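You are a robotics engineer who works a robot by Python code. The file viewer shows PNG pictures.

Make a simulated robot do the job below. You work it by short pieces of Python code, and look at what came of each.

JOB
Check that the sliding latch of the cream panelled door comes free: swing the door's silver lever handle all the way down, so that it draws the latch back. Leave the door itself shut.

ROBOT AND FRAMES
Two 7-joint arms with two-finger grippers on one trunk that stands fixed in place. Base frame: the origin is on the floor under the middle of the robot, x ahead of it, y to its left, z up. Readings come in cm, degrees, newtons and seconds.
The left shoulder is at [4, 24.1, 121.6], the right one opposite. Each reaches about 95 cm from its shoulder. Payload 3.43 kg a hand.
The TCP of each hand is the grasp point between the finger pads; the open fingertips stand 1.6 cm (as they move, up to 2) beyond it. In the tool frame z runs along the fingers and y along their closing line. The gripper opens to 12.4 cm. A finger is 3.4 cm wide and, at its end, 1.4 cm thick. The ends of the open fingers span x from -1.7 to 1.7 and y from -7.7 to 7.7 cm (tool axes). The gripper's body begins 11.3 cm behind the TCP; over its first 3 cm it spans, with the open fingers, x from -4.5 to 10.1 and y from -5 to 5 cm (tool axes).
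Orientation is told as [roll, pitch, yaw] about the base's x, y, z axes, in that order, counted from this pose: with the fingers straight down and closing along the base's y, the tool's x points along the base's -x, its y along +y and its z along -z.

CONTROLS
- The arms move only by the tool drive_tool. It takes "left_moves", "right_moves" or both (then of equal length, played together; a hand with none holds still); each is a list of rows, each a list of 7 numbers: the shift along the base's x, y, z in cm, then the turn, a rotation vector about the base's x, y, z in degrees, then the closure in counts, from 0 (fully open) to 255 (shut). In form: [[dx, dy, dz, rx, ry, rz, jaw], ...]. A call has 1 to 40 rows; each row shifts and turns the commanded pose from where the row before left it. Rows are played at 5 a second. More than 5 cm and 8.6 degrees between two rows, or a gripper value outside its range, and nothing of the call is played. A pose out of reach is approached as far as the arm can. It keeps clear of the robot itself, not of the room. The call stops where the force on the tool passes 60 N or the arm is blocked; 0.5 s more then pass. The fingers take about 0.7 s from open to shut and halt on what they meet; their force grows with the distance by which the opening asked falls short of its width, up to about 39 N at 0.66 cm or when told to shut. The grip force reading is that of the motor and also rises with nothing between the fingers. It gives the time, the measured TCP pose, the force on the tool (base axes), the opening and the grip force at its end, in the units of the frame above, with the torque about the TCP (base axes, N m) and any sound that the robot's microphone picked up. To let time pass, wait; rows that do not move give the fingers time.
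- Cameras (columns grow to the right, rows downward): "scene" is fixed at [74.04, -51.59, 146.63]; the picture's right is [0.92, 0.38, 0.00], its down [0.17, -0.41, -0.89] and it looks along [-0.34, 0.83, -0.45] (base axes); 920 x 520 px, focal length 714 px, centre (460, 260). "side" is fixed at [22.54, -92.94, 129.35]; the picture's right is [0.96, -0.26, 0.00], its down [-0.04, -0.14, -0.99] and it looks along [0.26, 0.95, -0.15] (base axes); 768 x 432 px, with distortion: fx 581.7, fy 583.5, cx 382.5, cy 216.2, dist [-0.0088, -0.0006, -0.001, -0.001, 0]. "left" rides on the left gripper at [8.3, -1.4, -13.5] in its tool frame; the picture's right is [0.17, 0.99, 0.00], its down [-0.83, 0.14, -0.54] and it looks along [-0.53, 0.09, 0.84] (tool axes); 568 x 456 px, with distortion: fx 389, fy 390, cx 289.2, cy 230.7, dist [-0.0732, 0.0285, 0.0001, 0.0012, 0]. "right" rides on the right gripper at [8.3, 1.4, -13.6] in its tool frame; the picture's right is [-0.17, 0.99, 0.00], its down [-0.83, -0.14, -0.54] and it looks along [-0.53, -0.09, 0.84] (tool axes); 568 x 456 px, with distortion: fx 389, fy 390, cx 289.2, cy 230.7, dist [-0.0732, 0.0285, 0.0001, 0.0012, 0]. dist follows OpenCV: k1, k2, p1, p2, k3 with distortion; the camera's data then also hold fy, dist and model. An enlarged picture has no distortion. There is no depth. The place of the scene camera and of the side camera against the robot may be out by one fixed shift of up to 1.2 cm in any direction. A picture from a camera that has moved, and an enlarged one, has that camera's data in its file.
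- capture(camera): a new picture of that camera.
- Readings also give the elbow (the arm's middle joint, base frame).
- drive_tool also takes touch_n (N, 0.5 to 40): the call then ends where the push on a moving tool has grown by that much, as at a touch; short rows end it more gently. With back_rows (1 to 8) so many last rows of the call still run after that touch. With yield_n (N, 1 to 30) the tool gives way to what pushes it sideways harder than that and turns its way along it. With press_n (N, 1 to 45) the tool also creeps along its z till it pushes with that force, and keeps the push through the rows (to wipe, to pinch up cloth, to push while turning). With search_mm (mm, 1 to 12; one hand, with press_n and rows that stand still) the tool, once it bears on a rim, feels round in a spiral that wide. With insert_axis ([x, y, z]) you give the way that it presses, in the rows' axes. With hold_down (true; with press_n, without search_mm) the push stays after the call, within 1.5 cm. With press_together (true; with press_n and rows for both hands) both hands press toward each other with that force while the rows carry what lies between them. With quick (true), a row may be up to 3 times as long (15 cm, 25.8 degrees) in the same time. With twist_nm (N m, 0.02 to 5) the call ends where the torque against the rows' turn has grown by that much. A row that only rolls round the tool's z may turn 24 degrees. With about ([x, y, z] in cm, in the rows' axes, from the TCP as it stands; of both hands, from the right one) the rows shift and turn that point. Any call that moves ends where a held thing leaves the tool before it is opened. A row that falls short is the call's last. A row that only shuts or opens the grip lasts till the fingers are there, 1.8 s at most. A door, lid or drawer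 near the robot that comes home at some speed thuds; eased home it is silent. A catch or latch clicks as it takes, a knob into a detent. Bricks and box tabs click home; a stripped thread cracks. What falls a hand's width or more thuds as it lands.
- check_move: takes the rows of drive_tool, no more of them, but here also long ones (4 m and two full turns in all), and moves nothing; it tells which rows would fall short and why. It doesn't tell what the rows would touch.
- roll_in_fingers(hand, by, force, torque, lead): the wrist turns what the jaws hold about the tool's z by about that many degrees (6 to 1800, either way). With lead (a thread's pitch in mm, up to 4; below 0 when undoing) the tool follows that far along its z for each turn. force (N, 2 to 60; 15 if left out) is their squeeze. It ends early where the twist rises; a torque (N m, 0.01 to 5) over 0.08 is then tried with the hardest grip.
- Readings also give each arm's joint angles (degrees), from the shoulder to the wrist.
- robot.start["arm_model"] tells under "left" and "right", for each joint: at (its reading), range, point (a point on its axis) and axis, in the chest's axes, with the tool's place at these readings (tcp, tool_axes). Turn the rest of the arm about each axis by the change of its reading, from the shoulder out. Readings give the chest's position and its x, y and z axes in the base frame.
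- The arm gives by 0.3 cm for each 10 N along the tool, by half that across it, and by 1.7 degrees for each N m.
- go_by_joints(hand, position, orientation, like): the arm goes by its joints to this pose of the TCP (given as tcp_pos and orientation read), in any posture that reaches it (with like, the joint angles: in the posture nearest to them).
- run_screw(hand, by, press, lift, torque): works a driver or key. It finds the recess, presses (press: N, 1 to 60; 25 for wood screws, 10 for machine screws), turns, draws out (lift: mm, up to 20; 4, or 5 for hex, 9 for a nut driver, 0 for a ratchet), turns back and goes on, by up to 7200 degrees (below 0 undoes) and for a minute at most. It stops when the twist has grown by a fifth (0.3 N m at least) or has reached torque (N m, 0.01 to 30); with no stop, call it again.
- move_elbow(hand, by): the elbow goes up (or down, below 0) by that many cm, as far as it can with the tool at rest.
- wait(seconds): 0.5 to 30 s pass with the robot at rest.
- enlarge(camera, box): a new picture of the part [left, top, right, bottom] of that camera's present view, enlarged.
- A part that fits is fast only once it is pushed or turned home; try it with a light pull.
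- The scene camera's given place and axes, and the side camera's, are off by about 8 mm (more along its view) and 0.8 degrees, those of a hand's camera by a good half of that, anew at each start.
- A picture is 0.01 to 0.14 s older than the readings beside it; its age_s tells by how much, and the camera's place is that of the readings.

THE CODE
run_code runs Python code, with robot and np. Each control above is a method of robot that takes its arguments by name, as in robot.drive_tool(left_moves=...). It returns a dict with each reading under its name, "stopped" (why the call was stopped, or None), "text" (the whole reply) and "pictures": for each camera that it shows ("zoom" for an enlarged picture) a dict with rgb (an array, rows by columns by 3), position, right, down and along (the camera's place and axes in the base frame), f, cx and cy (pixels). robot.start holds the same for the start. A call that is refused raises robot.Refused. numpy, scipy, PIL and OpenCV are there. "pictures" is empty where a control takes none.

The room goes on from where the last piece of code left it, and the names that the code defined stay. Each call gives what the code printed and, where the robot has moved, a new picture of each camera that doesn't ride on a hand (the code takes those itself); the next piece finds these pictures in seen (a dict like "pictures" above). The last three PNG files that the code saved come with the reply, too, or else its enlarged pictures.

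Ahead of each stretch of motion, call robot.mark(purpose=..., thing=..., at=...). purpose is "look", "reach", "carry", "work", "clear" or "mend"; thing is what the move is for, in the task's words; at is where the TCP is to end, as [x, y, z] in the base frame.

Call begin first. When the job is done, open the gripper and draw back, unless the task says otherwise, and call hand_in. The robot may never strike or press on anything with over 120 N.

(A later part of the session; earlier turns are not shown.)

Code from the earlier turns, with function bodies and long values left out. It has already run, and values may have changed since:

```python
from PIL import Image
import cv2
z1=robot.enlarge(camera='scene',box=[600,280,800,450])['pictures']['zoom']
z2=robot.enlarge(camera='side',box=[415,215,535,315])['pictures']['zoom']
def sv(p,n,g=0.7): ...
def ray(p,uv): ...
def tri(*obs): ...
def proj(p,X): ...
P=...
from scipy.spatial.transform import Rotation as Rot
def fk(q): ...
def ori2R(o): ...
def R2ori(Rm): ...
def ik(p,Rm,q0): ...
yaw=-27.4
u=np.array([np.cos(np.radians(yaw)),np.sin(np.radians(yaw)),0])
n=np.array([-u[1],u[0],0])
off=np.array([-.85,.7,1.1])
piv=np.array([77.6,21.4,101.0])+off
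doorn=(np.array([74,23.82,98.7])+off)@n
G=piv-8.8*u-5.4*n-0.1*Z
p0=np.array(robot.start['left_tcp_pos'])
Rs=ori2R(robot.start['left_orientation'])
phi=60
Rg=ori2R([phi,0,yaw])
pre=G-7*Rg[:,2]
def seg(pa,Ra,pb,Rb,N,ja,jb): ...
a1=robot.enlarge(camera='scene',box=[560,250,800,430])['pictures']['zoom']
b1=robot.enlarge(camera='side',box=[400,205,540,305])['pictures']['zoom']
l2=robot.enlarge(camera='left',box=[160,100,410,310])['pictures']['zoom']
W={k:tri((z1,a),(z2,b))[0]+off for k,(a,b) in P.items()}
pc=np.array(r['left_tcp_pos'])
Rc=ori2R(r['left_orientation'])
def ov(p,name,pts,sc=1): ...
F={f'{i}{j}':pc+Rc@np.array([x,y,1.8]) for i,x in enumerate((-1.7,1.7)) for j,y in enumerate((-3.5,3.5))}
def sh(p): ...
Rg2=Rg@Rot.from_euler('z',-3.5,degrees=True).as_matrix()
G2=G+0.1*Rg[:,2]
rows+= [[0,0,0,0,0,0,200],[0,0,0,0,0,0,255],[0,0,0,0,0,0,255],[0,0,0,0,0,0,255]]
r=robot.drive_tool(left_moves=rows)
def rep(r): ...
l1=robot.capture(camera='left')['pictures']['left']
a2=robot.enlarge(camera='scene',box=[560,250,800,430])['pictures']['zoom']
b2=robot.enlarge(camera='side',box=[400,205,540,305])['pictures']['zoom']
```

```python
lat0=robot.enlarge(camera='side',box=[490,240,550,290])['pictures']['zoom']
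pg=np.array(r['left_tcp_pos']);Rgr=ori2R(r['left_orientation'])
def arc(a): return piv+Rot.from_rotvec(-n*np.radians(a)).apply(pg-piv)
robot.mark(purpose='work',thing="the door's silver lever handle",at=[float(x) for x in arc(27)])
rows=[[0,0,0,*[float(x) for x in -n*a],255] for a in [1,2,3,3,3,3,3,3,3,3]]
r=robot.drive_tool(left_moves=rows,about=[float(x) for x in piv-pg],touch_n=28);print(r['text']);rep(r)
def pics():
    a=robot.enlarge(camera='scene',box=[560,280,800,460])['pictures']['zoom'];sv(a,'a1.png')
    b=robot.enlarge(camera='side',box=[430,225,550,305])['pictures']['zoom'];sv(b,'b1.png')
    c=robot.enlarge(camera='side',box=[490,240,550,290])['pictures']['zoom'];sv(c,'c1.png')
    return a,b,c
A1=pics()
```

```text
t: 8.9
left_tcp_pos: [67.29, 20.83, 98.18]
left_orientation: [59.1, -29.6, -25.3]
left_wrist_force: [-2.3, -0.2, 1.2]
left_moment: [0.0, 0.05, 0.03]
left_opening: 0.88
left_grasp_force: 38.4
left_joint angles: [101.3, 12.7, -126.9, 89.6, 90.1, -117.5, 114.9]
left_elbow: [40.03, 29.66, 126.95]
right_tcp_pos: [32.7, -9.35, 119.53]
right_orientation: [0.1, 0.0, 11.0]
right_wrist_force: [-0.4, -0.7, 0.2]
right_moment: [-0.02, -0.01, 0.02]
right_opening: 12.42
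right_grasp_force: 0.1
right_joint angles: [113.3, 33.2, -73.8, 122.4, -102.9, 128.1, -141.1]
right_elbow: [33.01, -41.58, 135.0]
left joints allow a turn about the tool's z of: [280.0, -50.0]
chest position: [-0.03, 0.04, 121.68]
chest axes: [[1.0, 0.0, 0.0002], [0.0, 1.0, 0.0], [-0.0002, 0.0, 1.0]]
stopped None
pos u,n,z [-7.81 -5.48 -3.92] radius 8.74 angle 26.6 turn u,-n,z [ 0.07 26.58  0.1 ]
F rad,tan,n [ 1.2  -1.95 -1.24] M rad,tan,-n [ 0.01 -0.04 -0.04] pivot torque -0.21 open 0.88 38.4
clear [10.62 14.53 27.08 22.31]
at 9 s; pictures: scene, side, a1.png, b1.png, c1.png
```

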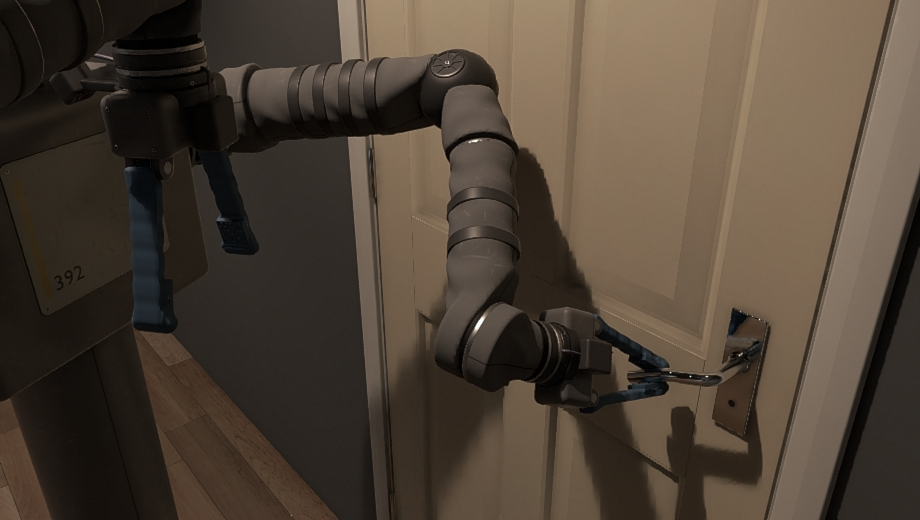

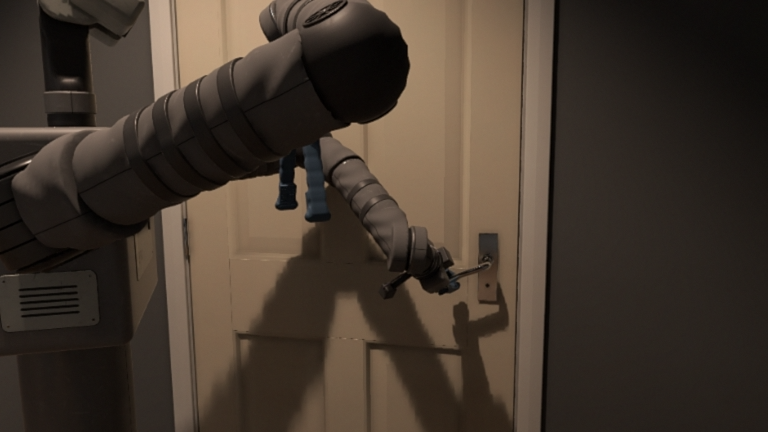

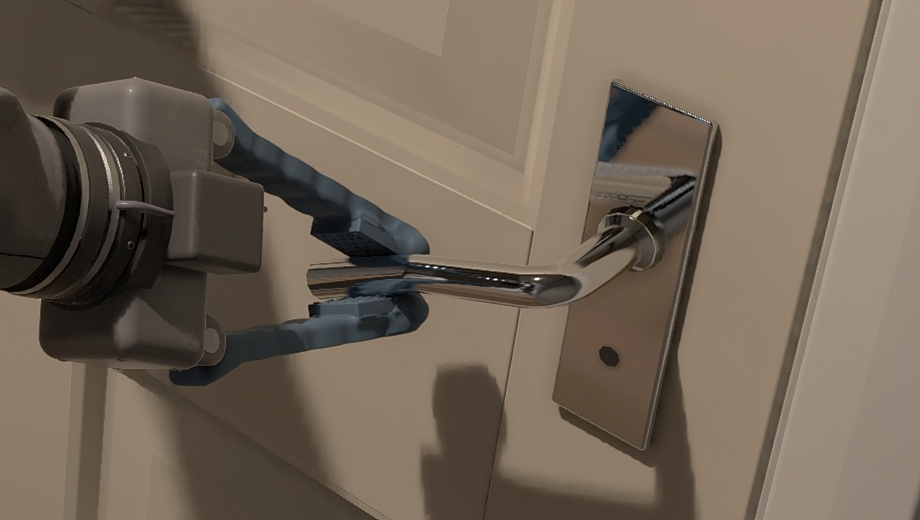

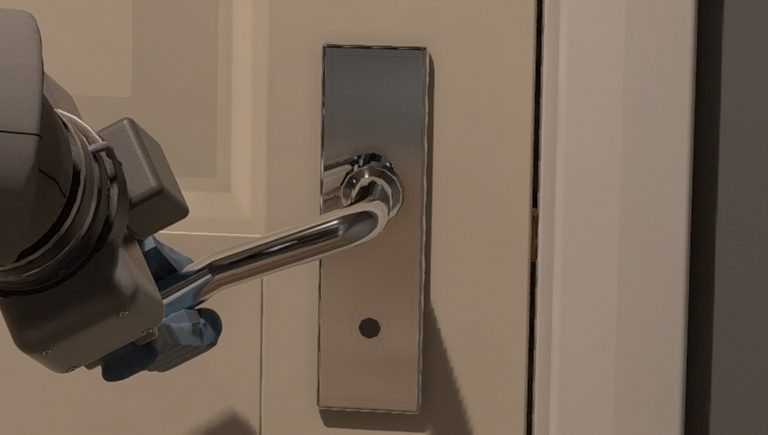

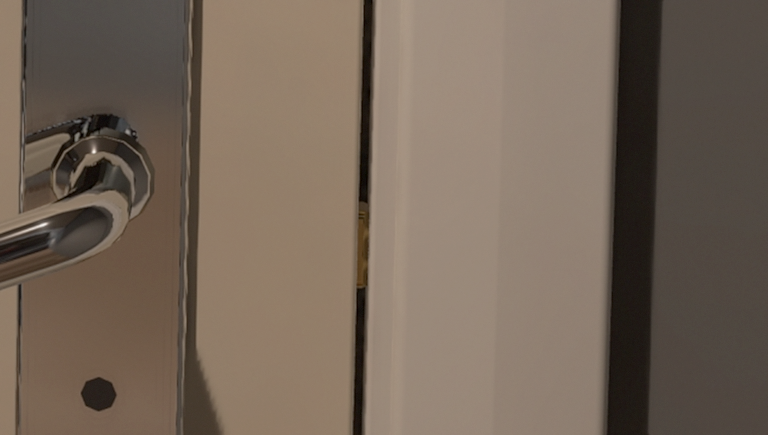

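```python
q=np.array(r['left_joint angles']);pf,Rf,_=fk(q)
print(pf,r['left_tcp_pos'])
for a in range(0,70,7):
    rr=Rot.from_rotvec(-n*np.radians(a)).as_matrix()
    q,e=ik(piv+rr@(pf-piv),rr@Rf,q);pts=fk(q)[2]
    s,el,w=pts[1],pts[3],pts[5];ax=(w-s)/np.linalg.norm(w-s);c=s+((el-s)@ax)*ax;rad=np.linalg.norm(el-c)
    print(27+a,q,round(e,2),'clear %.1f worst %.1f'%(doorn-el@n,doorn-c@n-rad*np.sqrt(1-(ax@n)**2)),el)
pl=arc(27);rows=[]
for a in range(32,97,5):
    rows.append([float(x) for x in np.r_[arc(a)-pl,-5*n,255]]);pl=arc(a)
print(robot.check_move(left_moves=rows)['text'])
e1=robot.enlarge(camera='scene',box=[360,20,580,170])['pictures']['zoom'];sv(e1,'e1.png')
print(np.linalg.norm(np.array(r['left_elbow'])-e1['position']),e1['f'],proj(e1,np.array(r['left_elbow'])-off))
```

```text
[67.38 20.93 98.22] [67.29, 20.83, 98.18]
27 [ 101.3   12.7 -126.9   89.6   90.1 -117.5  114.9] 0.0 clear 10.6 worst 7.2 [ 39.94  29.78 126.95]
34 [ 100.03   12.87 -127.85   90.42   85.11 -116.26  121.89] 0.0 clear 10.5 worst 7.0 [ 40.03  29.92 126.11]
41 [  98.48   12.8  -128.71   90.53   80.24 -115.58  128.95] 0.0 clear 10.4 worst 6.9 [ 40.14  29.9  125.1 ]
48 [  96.67   12.51 -129.42   89.9    75.54 -115.4   135.97] 0.0 clear 10.5 worst 7.1 [ 40.26  29.74 123.93]
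55 [  94.63   12.03 -129.93   88.57   71.04 -115.61  142.86] 0.0 clear 10.7 worst 7.4 [ 40.36  29.46 122.62]
62 [  92.4    11.37 -130.23   86.52   66.74 -116.08  149.56] 0.0 clear 11.0 worst 7.9 [ 40.43  29.05 121.19]
69 [  90.04   10.51 -130.33   83.77   62.63 -116.67  156.  ] 0.0 clear 11.5 worst 8.6 [ 40.44  28.5  119.68]
76 [  87.59    9.44 -130.26   80.34   58.72 -117.22  162.19] 0.0 clear 12.1 worst 9.4 [ 40.4   27.82 118.13]
83 [  85.11    8.11 -130.08   76.2    55.01 -117.63  168.11] 0.0 clear 13.0 worst 10.5 [ 40.29  26.96 116.56]
90 [  81.1     7.68 -126.75   71.36   48.86 -118.35  172.  ] 0.01 clear 13.5 worst 11.7 [ 39.9   26.58 114.17]
every row is in reach
90.25267309060713 2476.4 [431.25 252.37]
at 9 s; pictures: scene, side, e1.png
```

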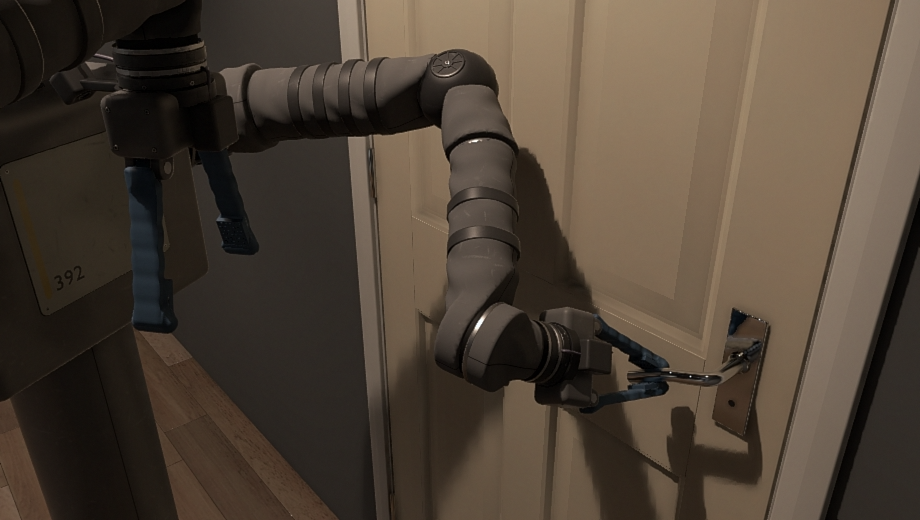

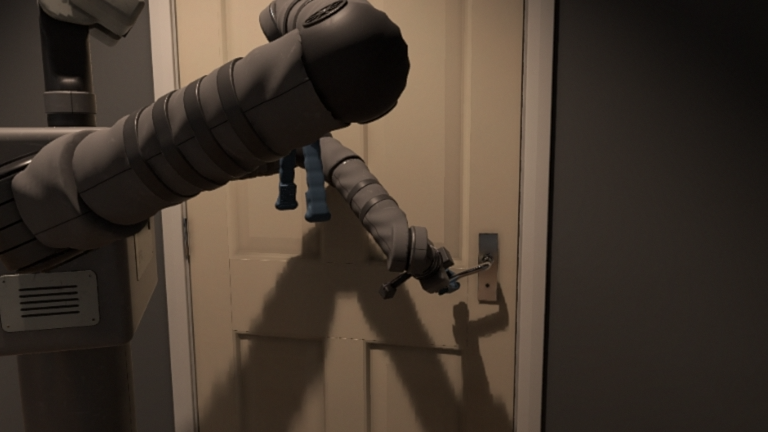

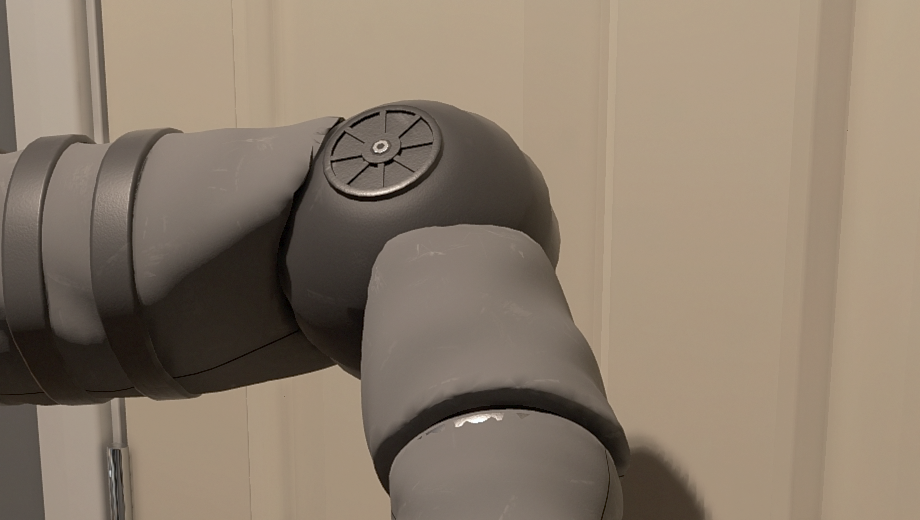

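```python
robot.mark(purpose='work',thing="the door's silver lever handle",at=[float(x) for x in arc(60)])
rows=[[0,0,0,*[float(x) for x in -n*a],255] for a in [2]*20]
r=robot.drive_tool(left_moves=rows,about=[float(x) for x in piv-arc(27)],touch_n=8);print(r['text']);rep(r)
A2=pics()
```

```text
t: 11.4
left_tcp_pos: [68.41, 20.3, 96.33]
left_orientation: [59.0, -44.8, -25.2]
left_wrist_force: [-3.0, 2.8, 2.0]
left_moment: [0.05, 0.02, -0.08]
left_opening: 0.83
left_grasp_force: 39.4
left_joint angles: [95.9, 14.4, -125.3, 90.6, 78.2, -119.2, 129.9]
left_elbow: [39.89, 30.94, 123.62]
right_tcp_pos: [32.69, -9.37, 119.53]
right_orientation: [0.1, 0.0, 11.0]
right_wrist_force: [0.8, -0.7, 0.2]
right_moment: [0.02, -0.01, 0.01]
right_opening: 12.42
right_grasp_force: 0.1
right_joint angles: [113.3, 33.3, -73.8, 122.5, -102.9, 128.1, -141.1]
right_elbow: [33.01, -41.58, 135.0]
left joints allow a turn about the tool's z of: [300.0, -130.0]
chest position: [-0.03, 0.05, 121.68]
chest axes: [[1.0, -0.0003, 0.0002], [0.0003, 1.0, -0.0001], [-0.0002, 0.0001, 1.0]]
stopped in row 10 (left hand): the force on the tool changed by as much as was asked; the commanded pose now lies on the row's line, as far along as the tool got
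stopped stopped in row 10 (left hand): the force on the tool changed by as much as was asked; the commanded pose now lies on the row's line, as far along as the tool got
pos u,n,z [-6.58 -5.44 -5.77] radius 8.75 angle 41.3 turn u,-n,z [ 0.55 41.77  0.03]
F rad,tan,n [ 1.65 -4.11  1.11] M rad,tan,-n [ 0.03  0.08 -0.04] pivot torque -0.40 open 0.83 39.4
clear [ 9.63 13.84 27.16 22.38]
at 11 s; pictures: scene, side, a1.png, b1.png, c1.png
```

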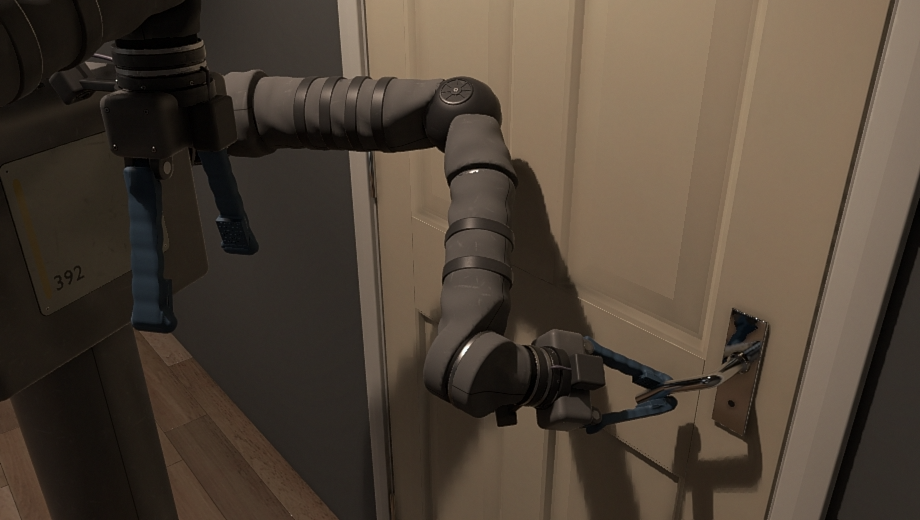

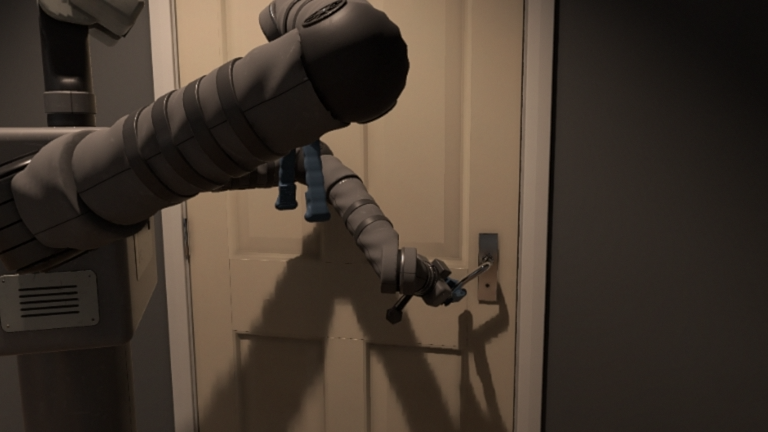

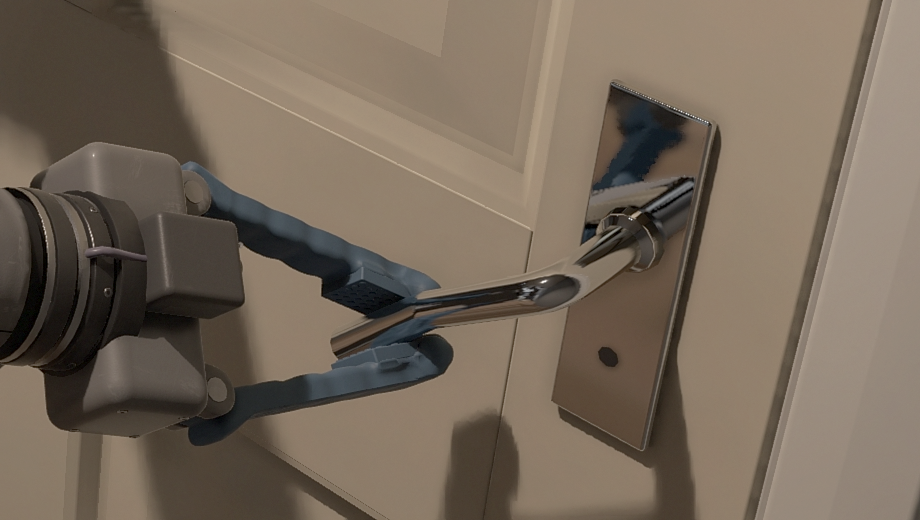

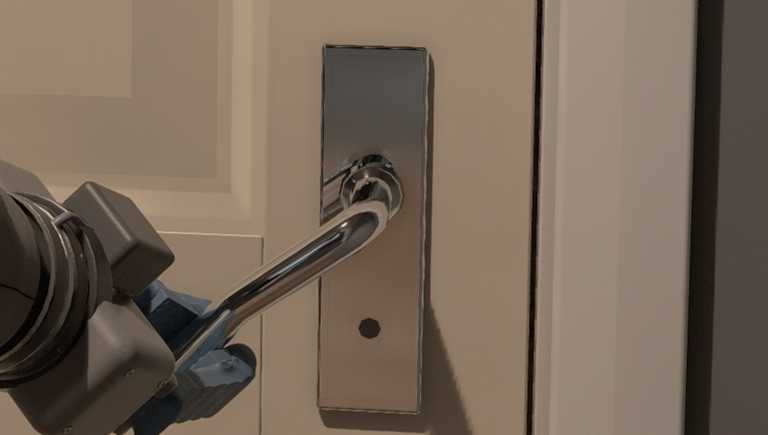

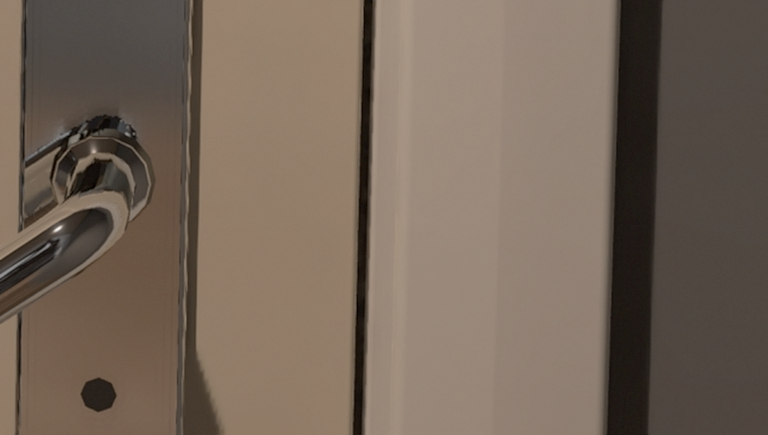

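```python
def lever_ang(p,uv,nn):
    o,d=ray(sh(p),uv);X=o+d*(nn-o@n)/(d@n);v=X-piv;return np.degrees(np.arctan2(-v[2],-v@u))
print('tip turned by',lever_ang(A2[0],(335,346),W['tip']@n)-lever_ang(z1,(231,175),W['tip']@n))
pn=np.array(r['left_tcp_pos'])
s=(1-np.cos(np.linspace(0,np.pi,15)))/2
rows=[[0,0,0,*[float(x) for x in n*a],255] for a in np.diff(s)*40.5]
robot.mark(purpose='work',thing="the door's silver lever handle",at=[float(x) for x in pg])
r=robot.drive_tool(left_moves=rows,about=[float(x) for x in piv-pn],touch_n=12);print(r['text']);rep(r)
A3=pics()
```

```text
tip turned by 39.344351947835165
t: 15.4
left_tcp_pos: [66.6, 21.42, 101.88]
left_orientation: [60.2, -4.6, -25.8]
left_wrist_force: [0.3, 0.5, -0.5]
left_moment: [0.09, -0.04, 0.0]
left_opening: 0.83
left_grasp_force: 39.0
left_joint angles: [101.9, 10.9, -120.8, 81.1, 107.2, -129.9, 92.5]
left_elbow: [39.95, 28.28, 127.82]
right_tcp_pos: [32.74, -9.35, 119.52]
right_orientation: [0.1, 0.0, 11.0]
right_wrist_force: [0.2, 0.6, 0.2]
right_moment: [0.02, 0.01, -0.01]
right_opening: 12.42
right_grasp_force: 0.2
right_joint angles: [113.3, 33.2, -73.8, 122.4, -102.9, 128.1, -141.1]
right_elbow: [33.01, -41.58, 135.0]
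left joints allow a turn about the tool's z of: [270.0, -90.0]
chest position: [0.01, 0.05, 121.68]
chest axes: [[1.0, 0.0, -0.0002], [0.0, 1.0, -0.0001], [0.0002, 0.0001, 1.0]]
stopped None
pos u,n,z [-8.7  -5.27 -0.22] radius 8.70 angle 1.4 turn u,-n,z [ 0.29  1.56 -0.14]
F rad,tan,n [-0.02  0.5   0.58] M rad,tan,-n [-0.1   0.   -0.01] pivot torque 0.04 open 0.83 39.0
clear [11.76 15.16 27.05 22.27]
at 15 s; pictures: scene, side, a1.png, b1.png, c1.png
```

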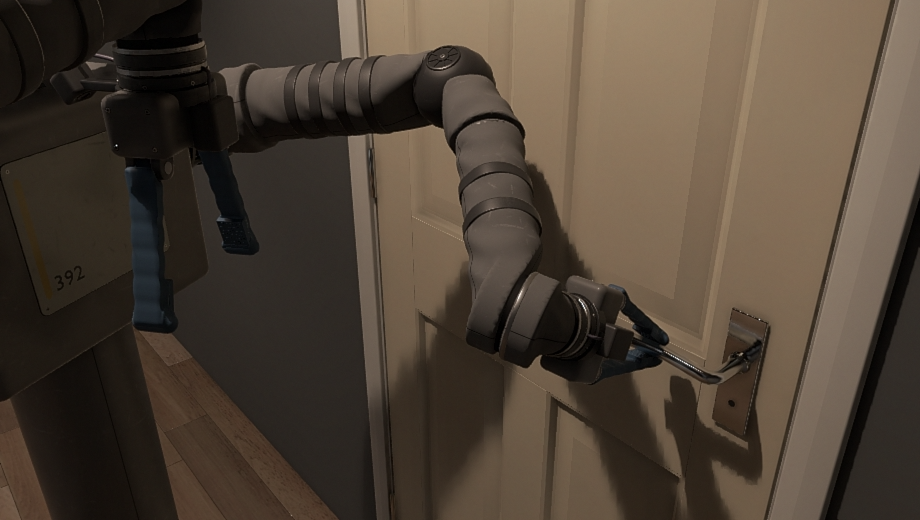

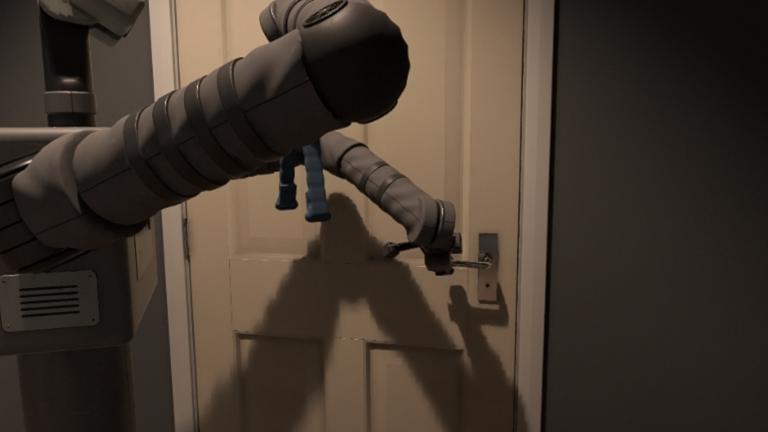

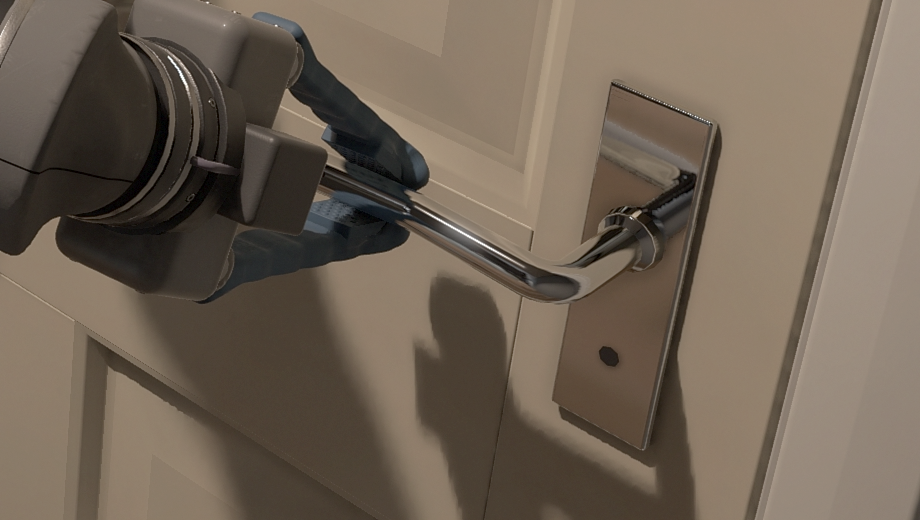

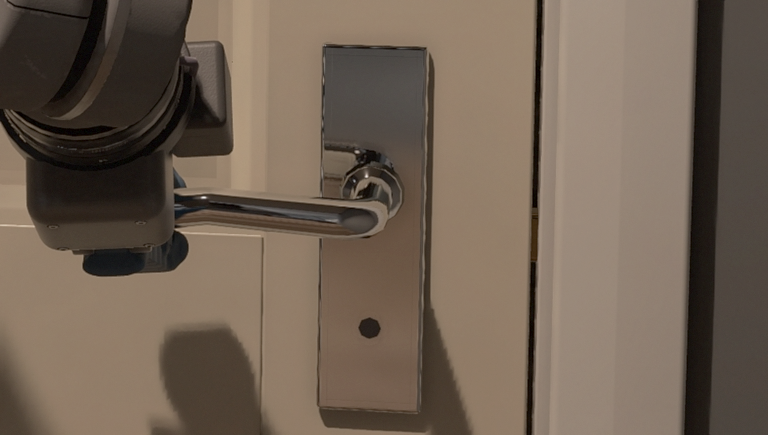

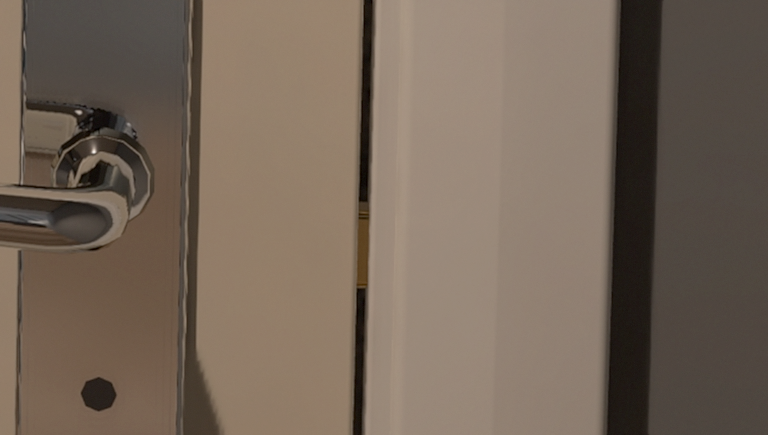

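```python
pn=np.array(r['left_tcp_pos']);Rn=ori2R(r['left_orientation']);pe=pn-13*Rn[:,2]
rows=[[0,0,0,0,0,0,160]]+seg(pn,Rn,pe,Rn,9,160,0)
c=robot.check_move(left_moves=rows)['text'];print(c)
if 'every row' in c:
    robot.mark(purpose='clear',thing="the door's silver lever handle",at=[float(x) for x in pe])
    r=robot.drive_tool(left_moves=rows);print(r['text'])
    A4=pics()
```

```text
every row is in reach
t: 18.9
left_tcp_pos: [61.32, 11.6, 108.49]
left_orientation: [60.3, -4.7, -25.6]
left_wrist_force: [-0.1, -0.8, 0.1]
left_moment: [-0.02, 0.0, 0.02]
left_opening: 12.42
left_grasp_force: 0.2
left_joint angles: [113.5, -2.2, -123.7, 82.7, 128.9, -135.0, 102.1]
left_elbow: [38.11, 20.1, 134.39]
right_tcp_pos: [32.73, -9.35, 119.52]
right_orientation: [0.1, 0.0, 11.0]
right_wrist_force: [-0.5, -0.9, 0.1]
right_moment: [0.0, 0.0, -0.01]
right_opening: 12.42
right_grasp_force: 0.1
right_joint angles: [113.3, 33.2, -73.8, 122.4, -102.9, 128.1, -141.1]
right_elbow: [33.01, -41.58, 135.0]
left joints allow a turn about the tool's z of: [290.0, -90.0]
chest position: [-0.01, 0.04, 121.68]
chest axes: [[1.0, 0.0, 0.0], [0.0, 1.0, 0.0], [0.0, 0.0, 1.0]]
at 19 s; pictures: scene, side, a1.png, b1.png, c1.png
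```

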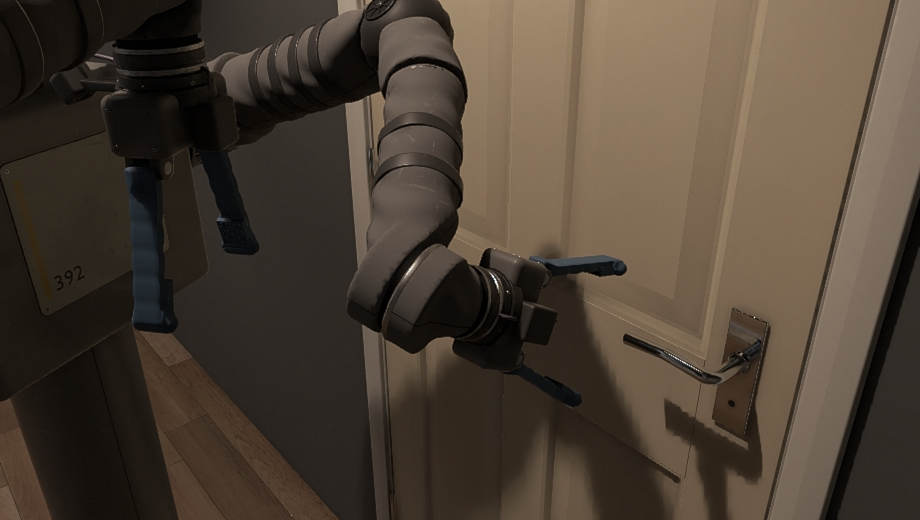

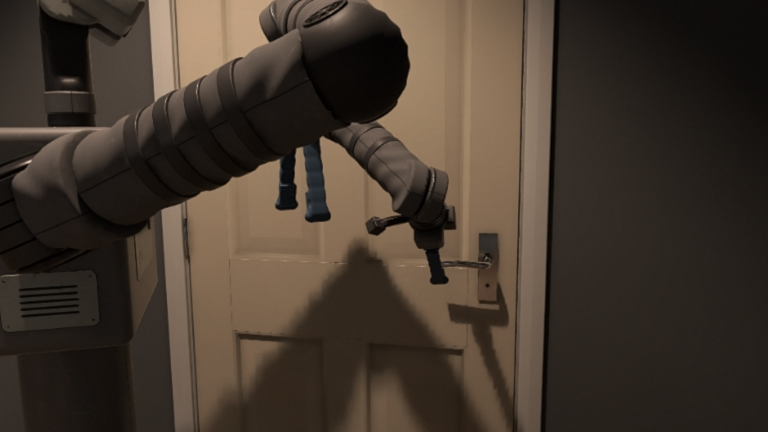

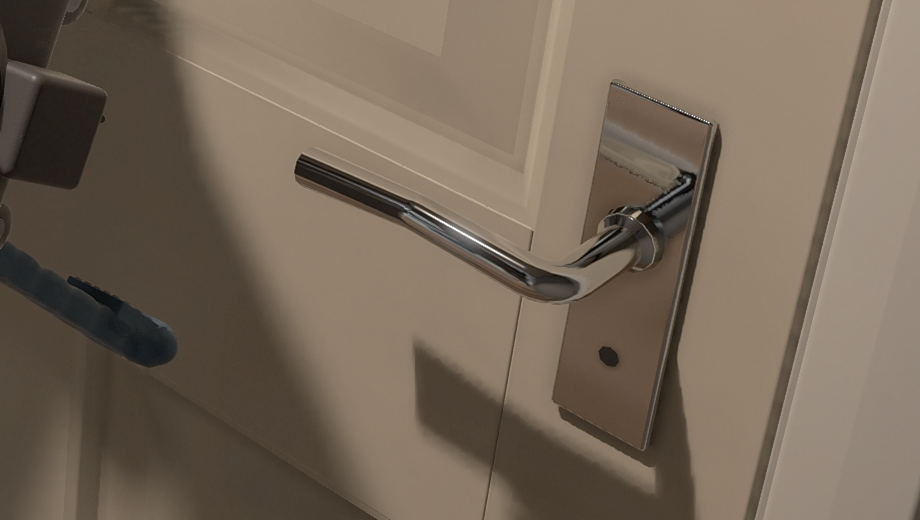

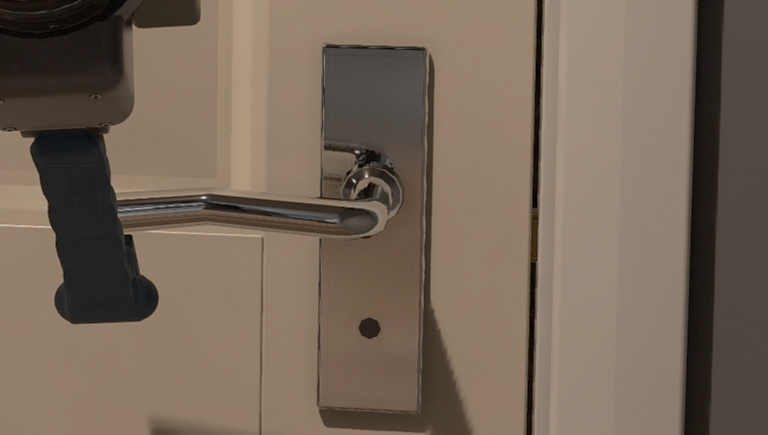

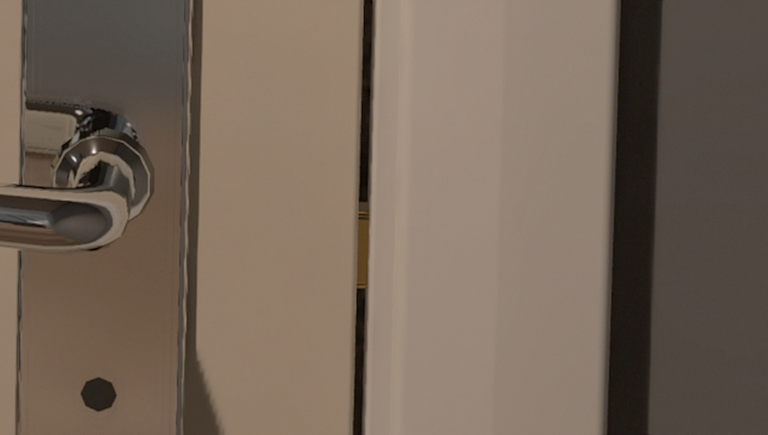

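Request:
hand_in()

```text
Handed in.
```

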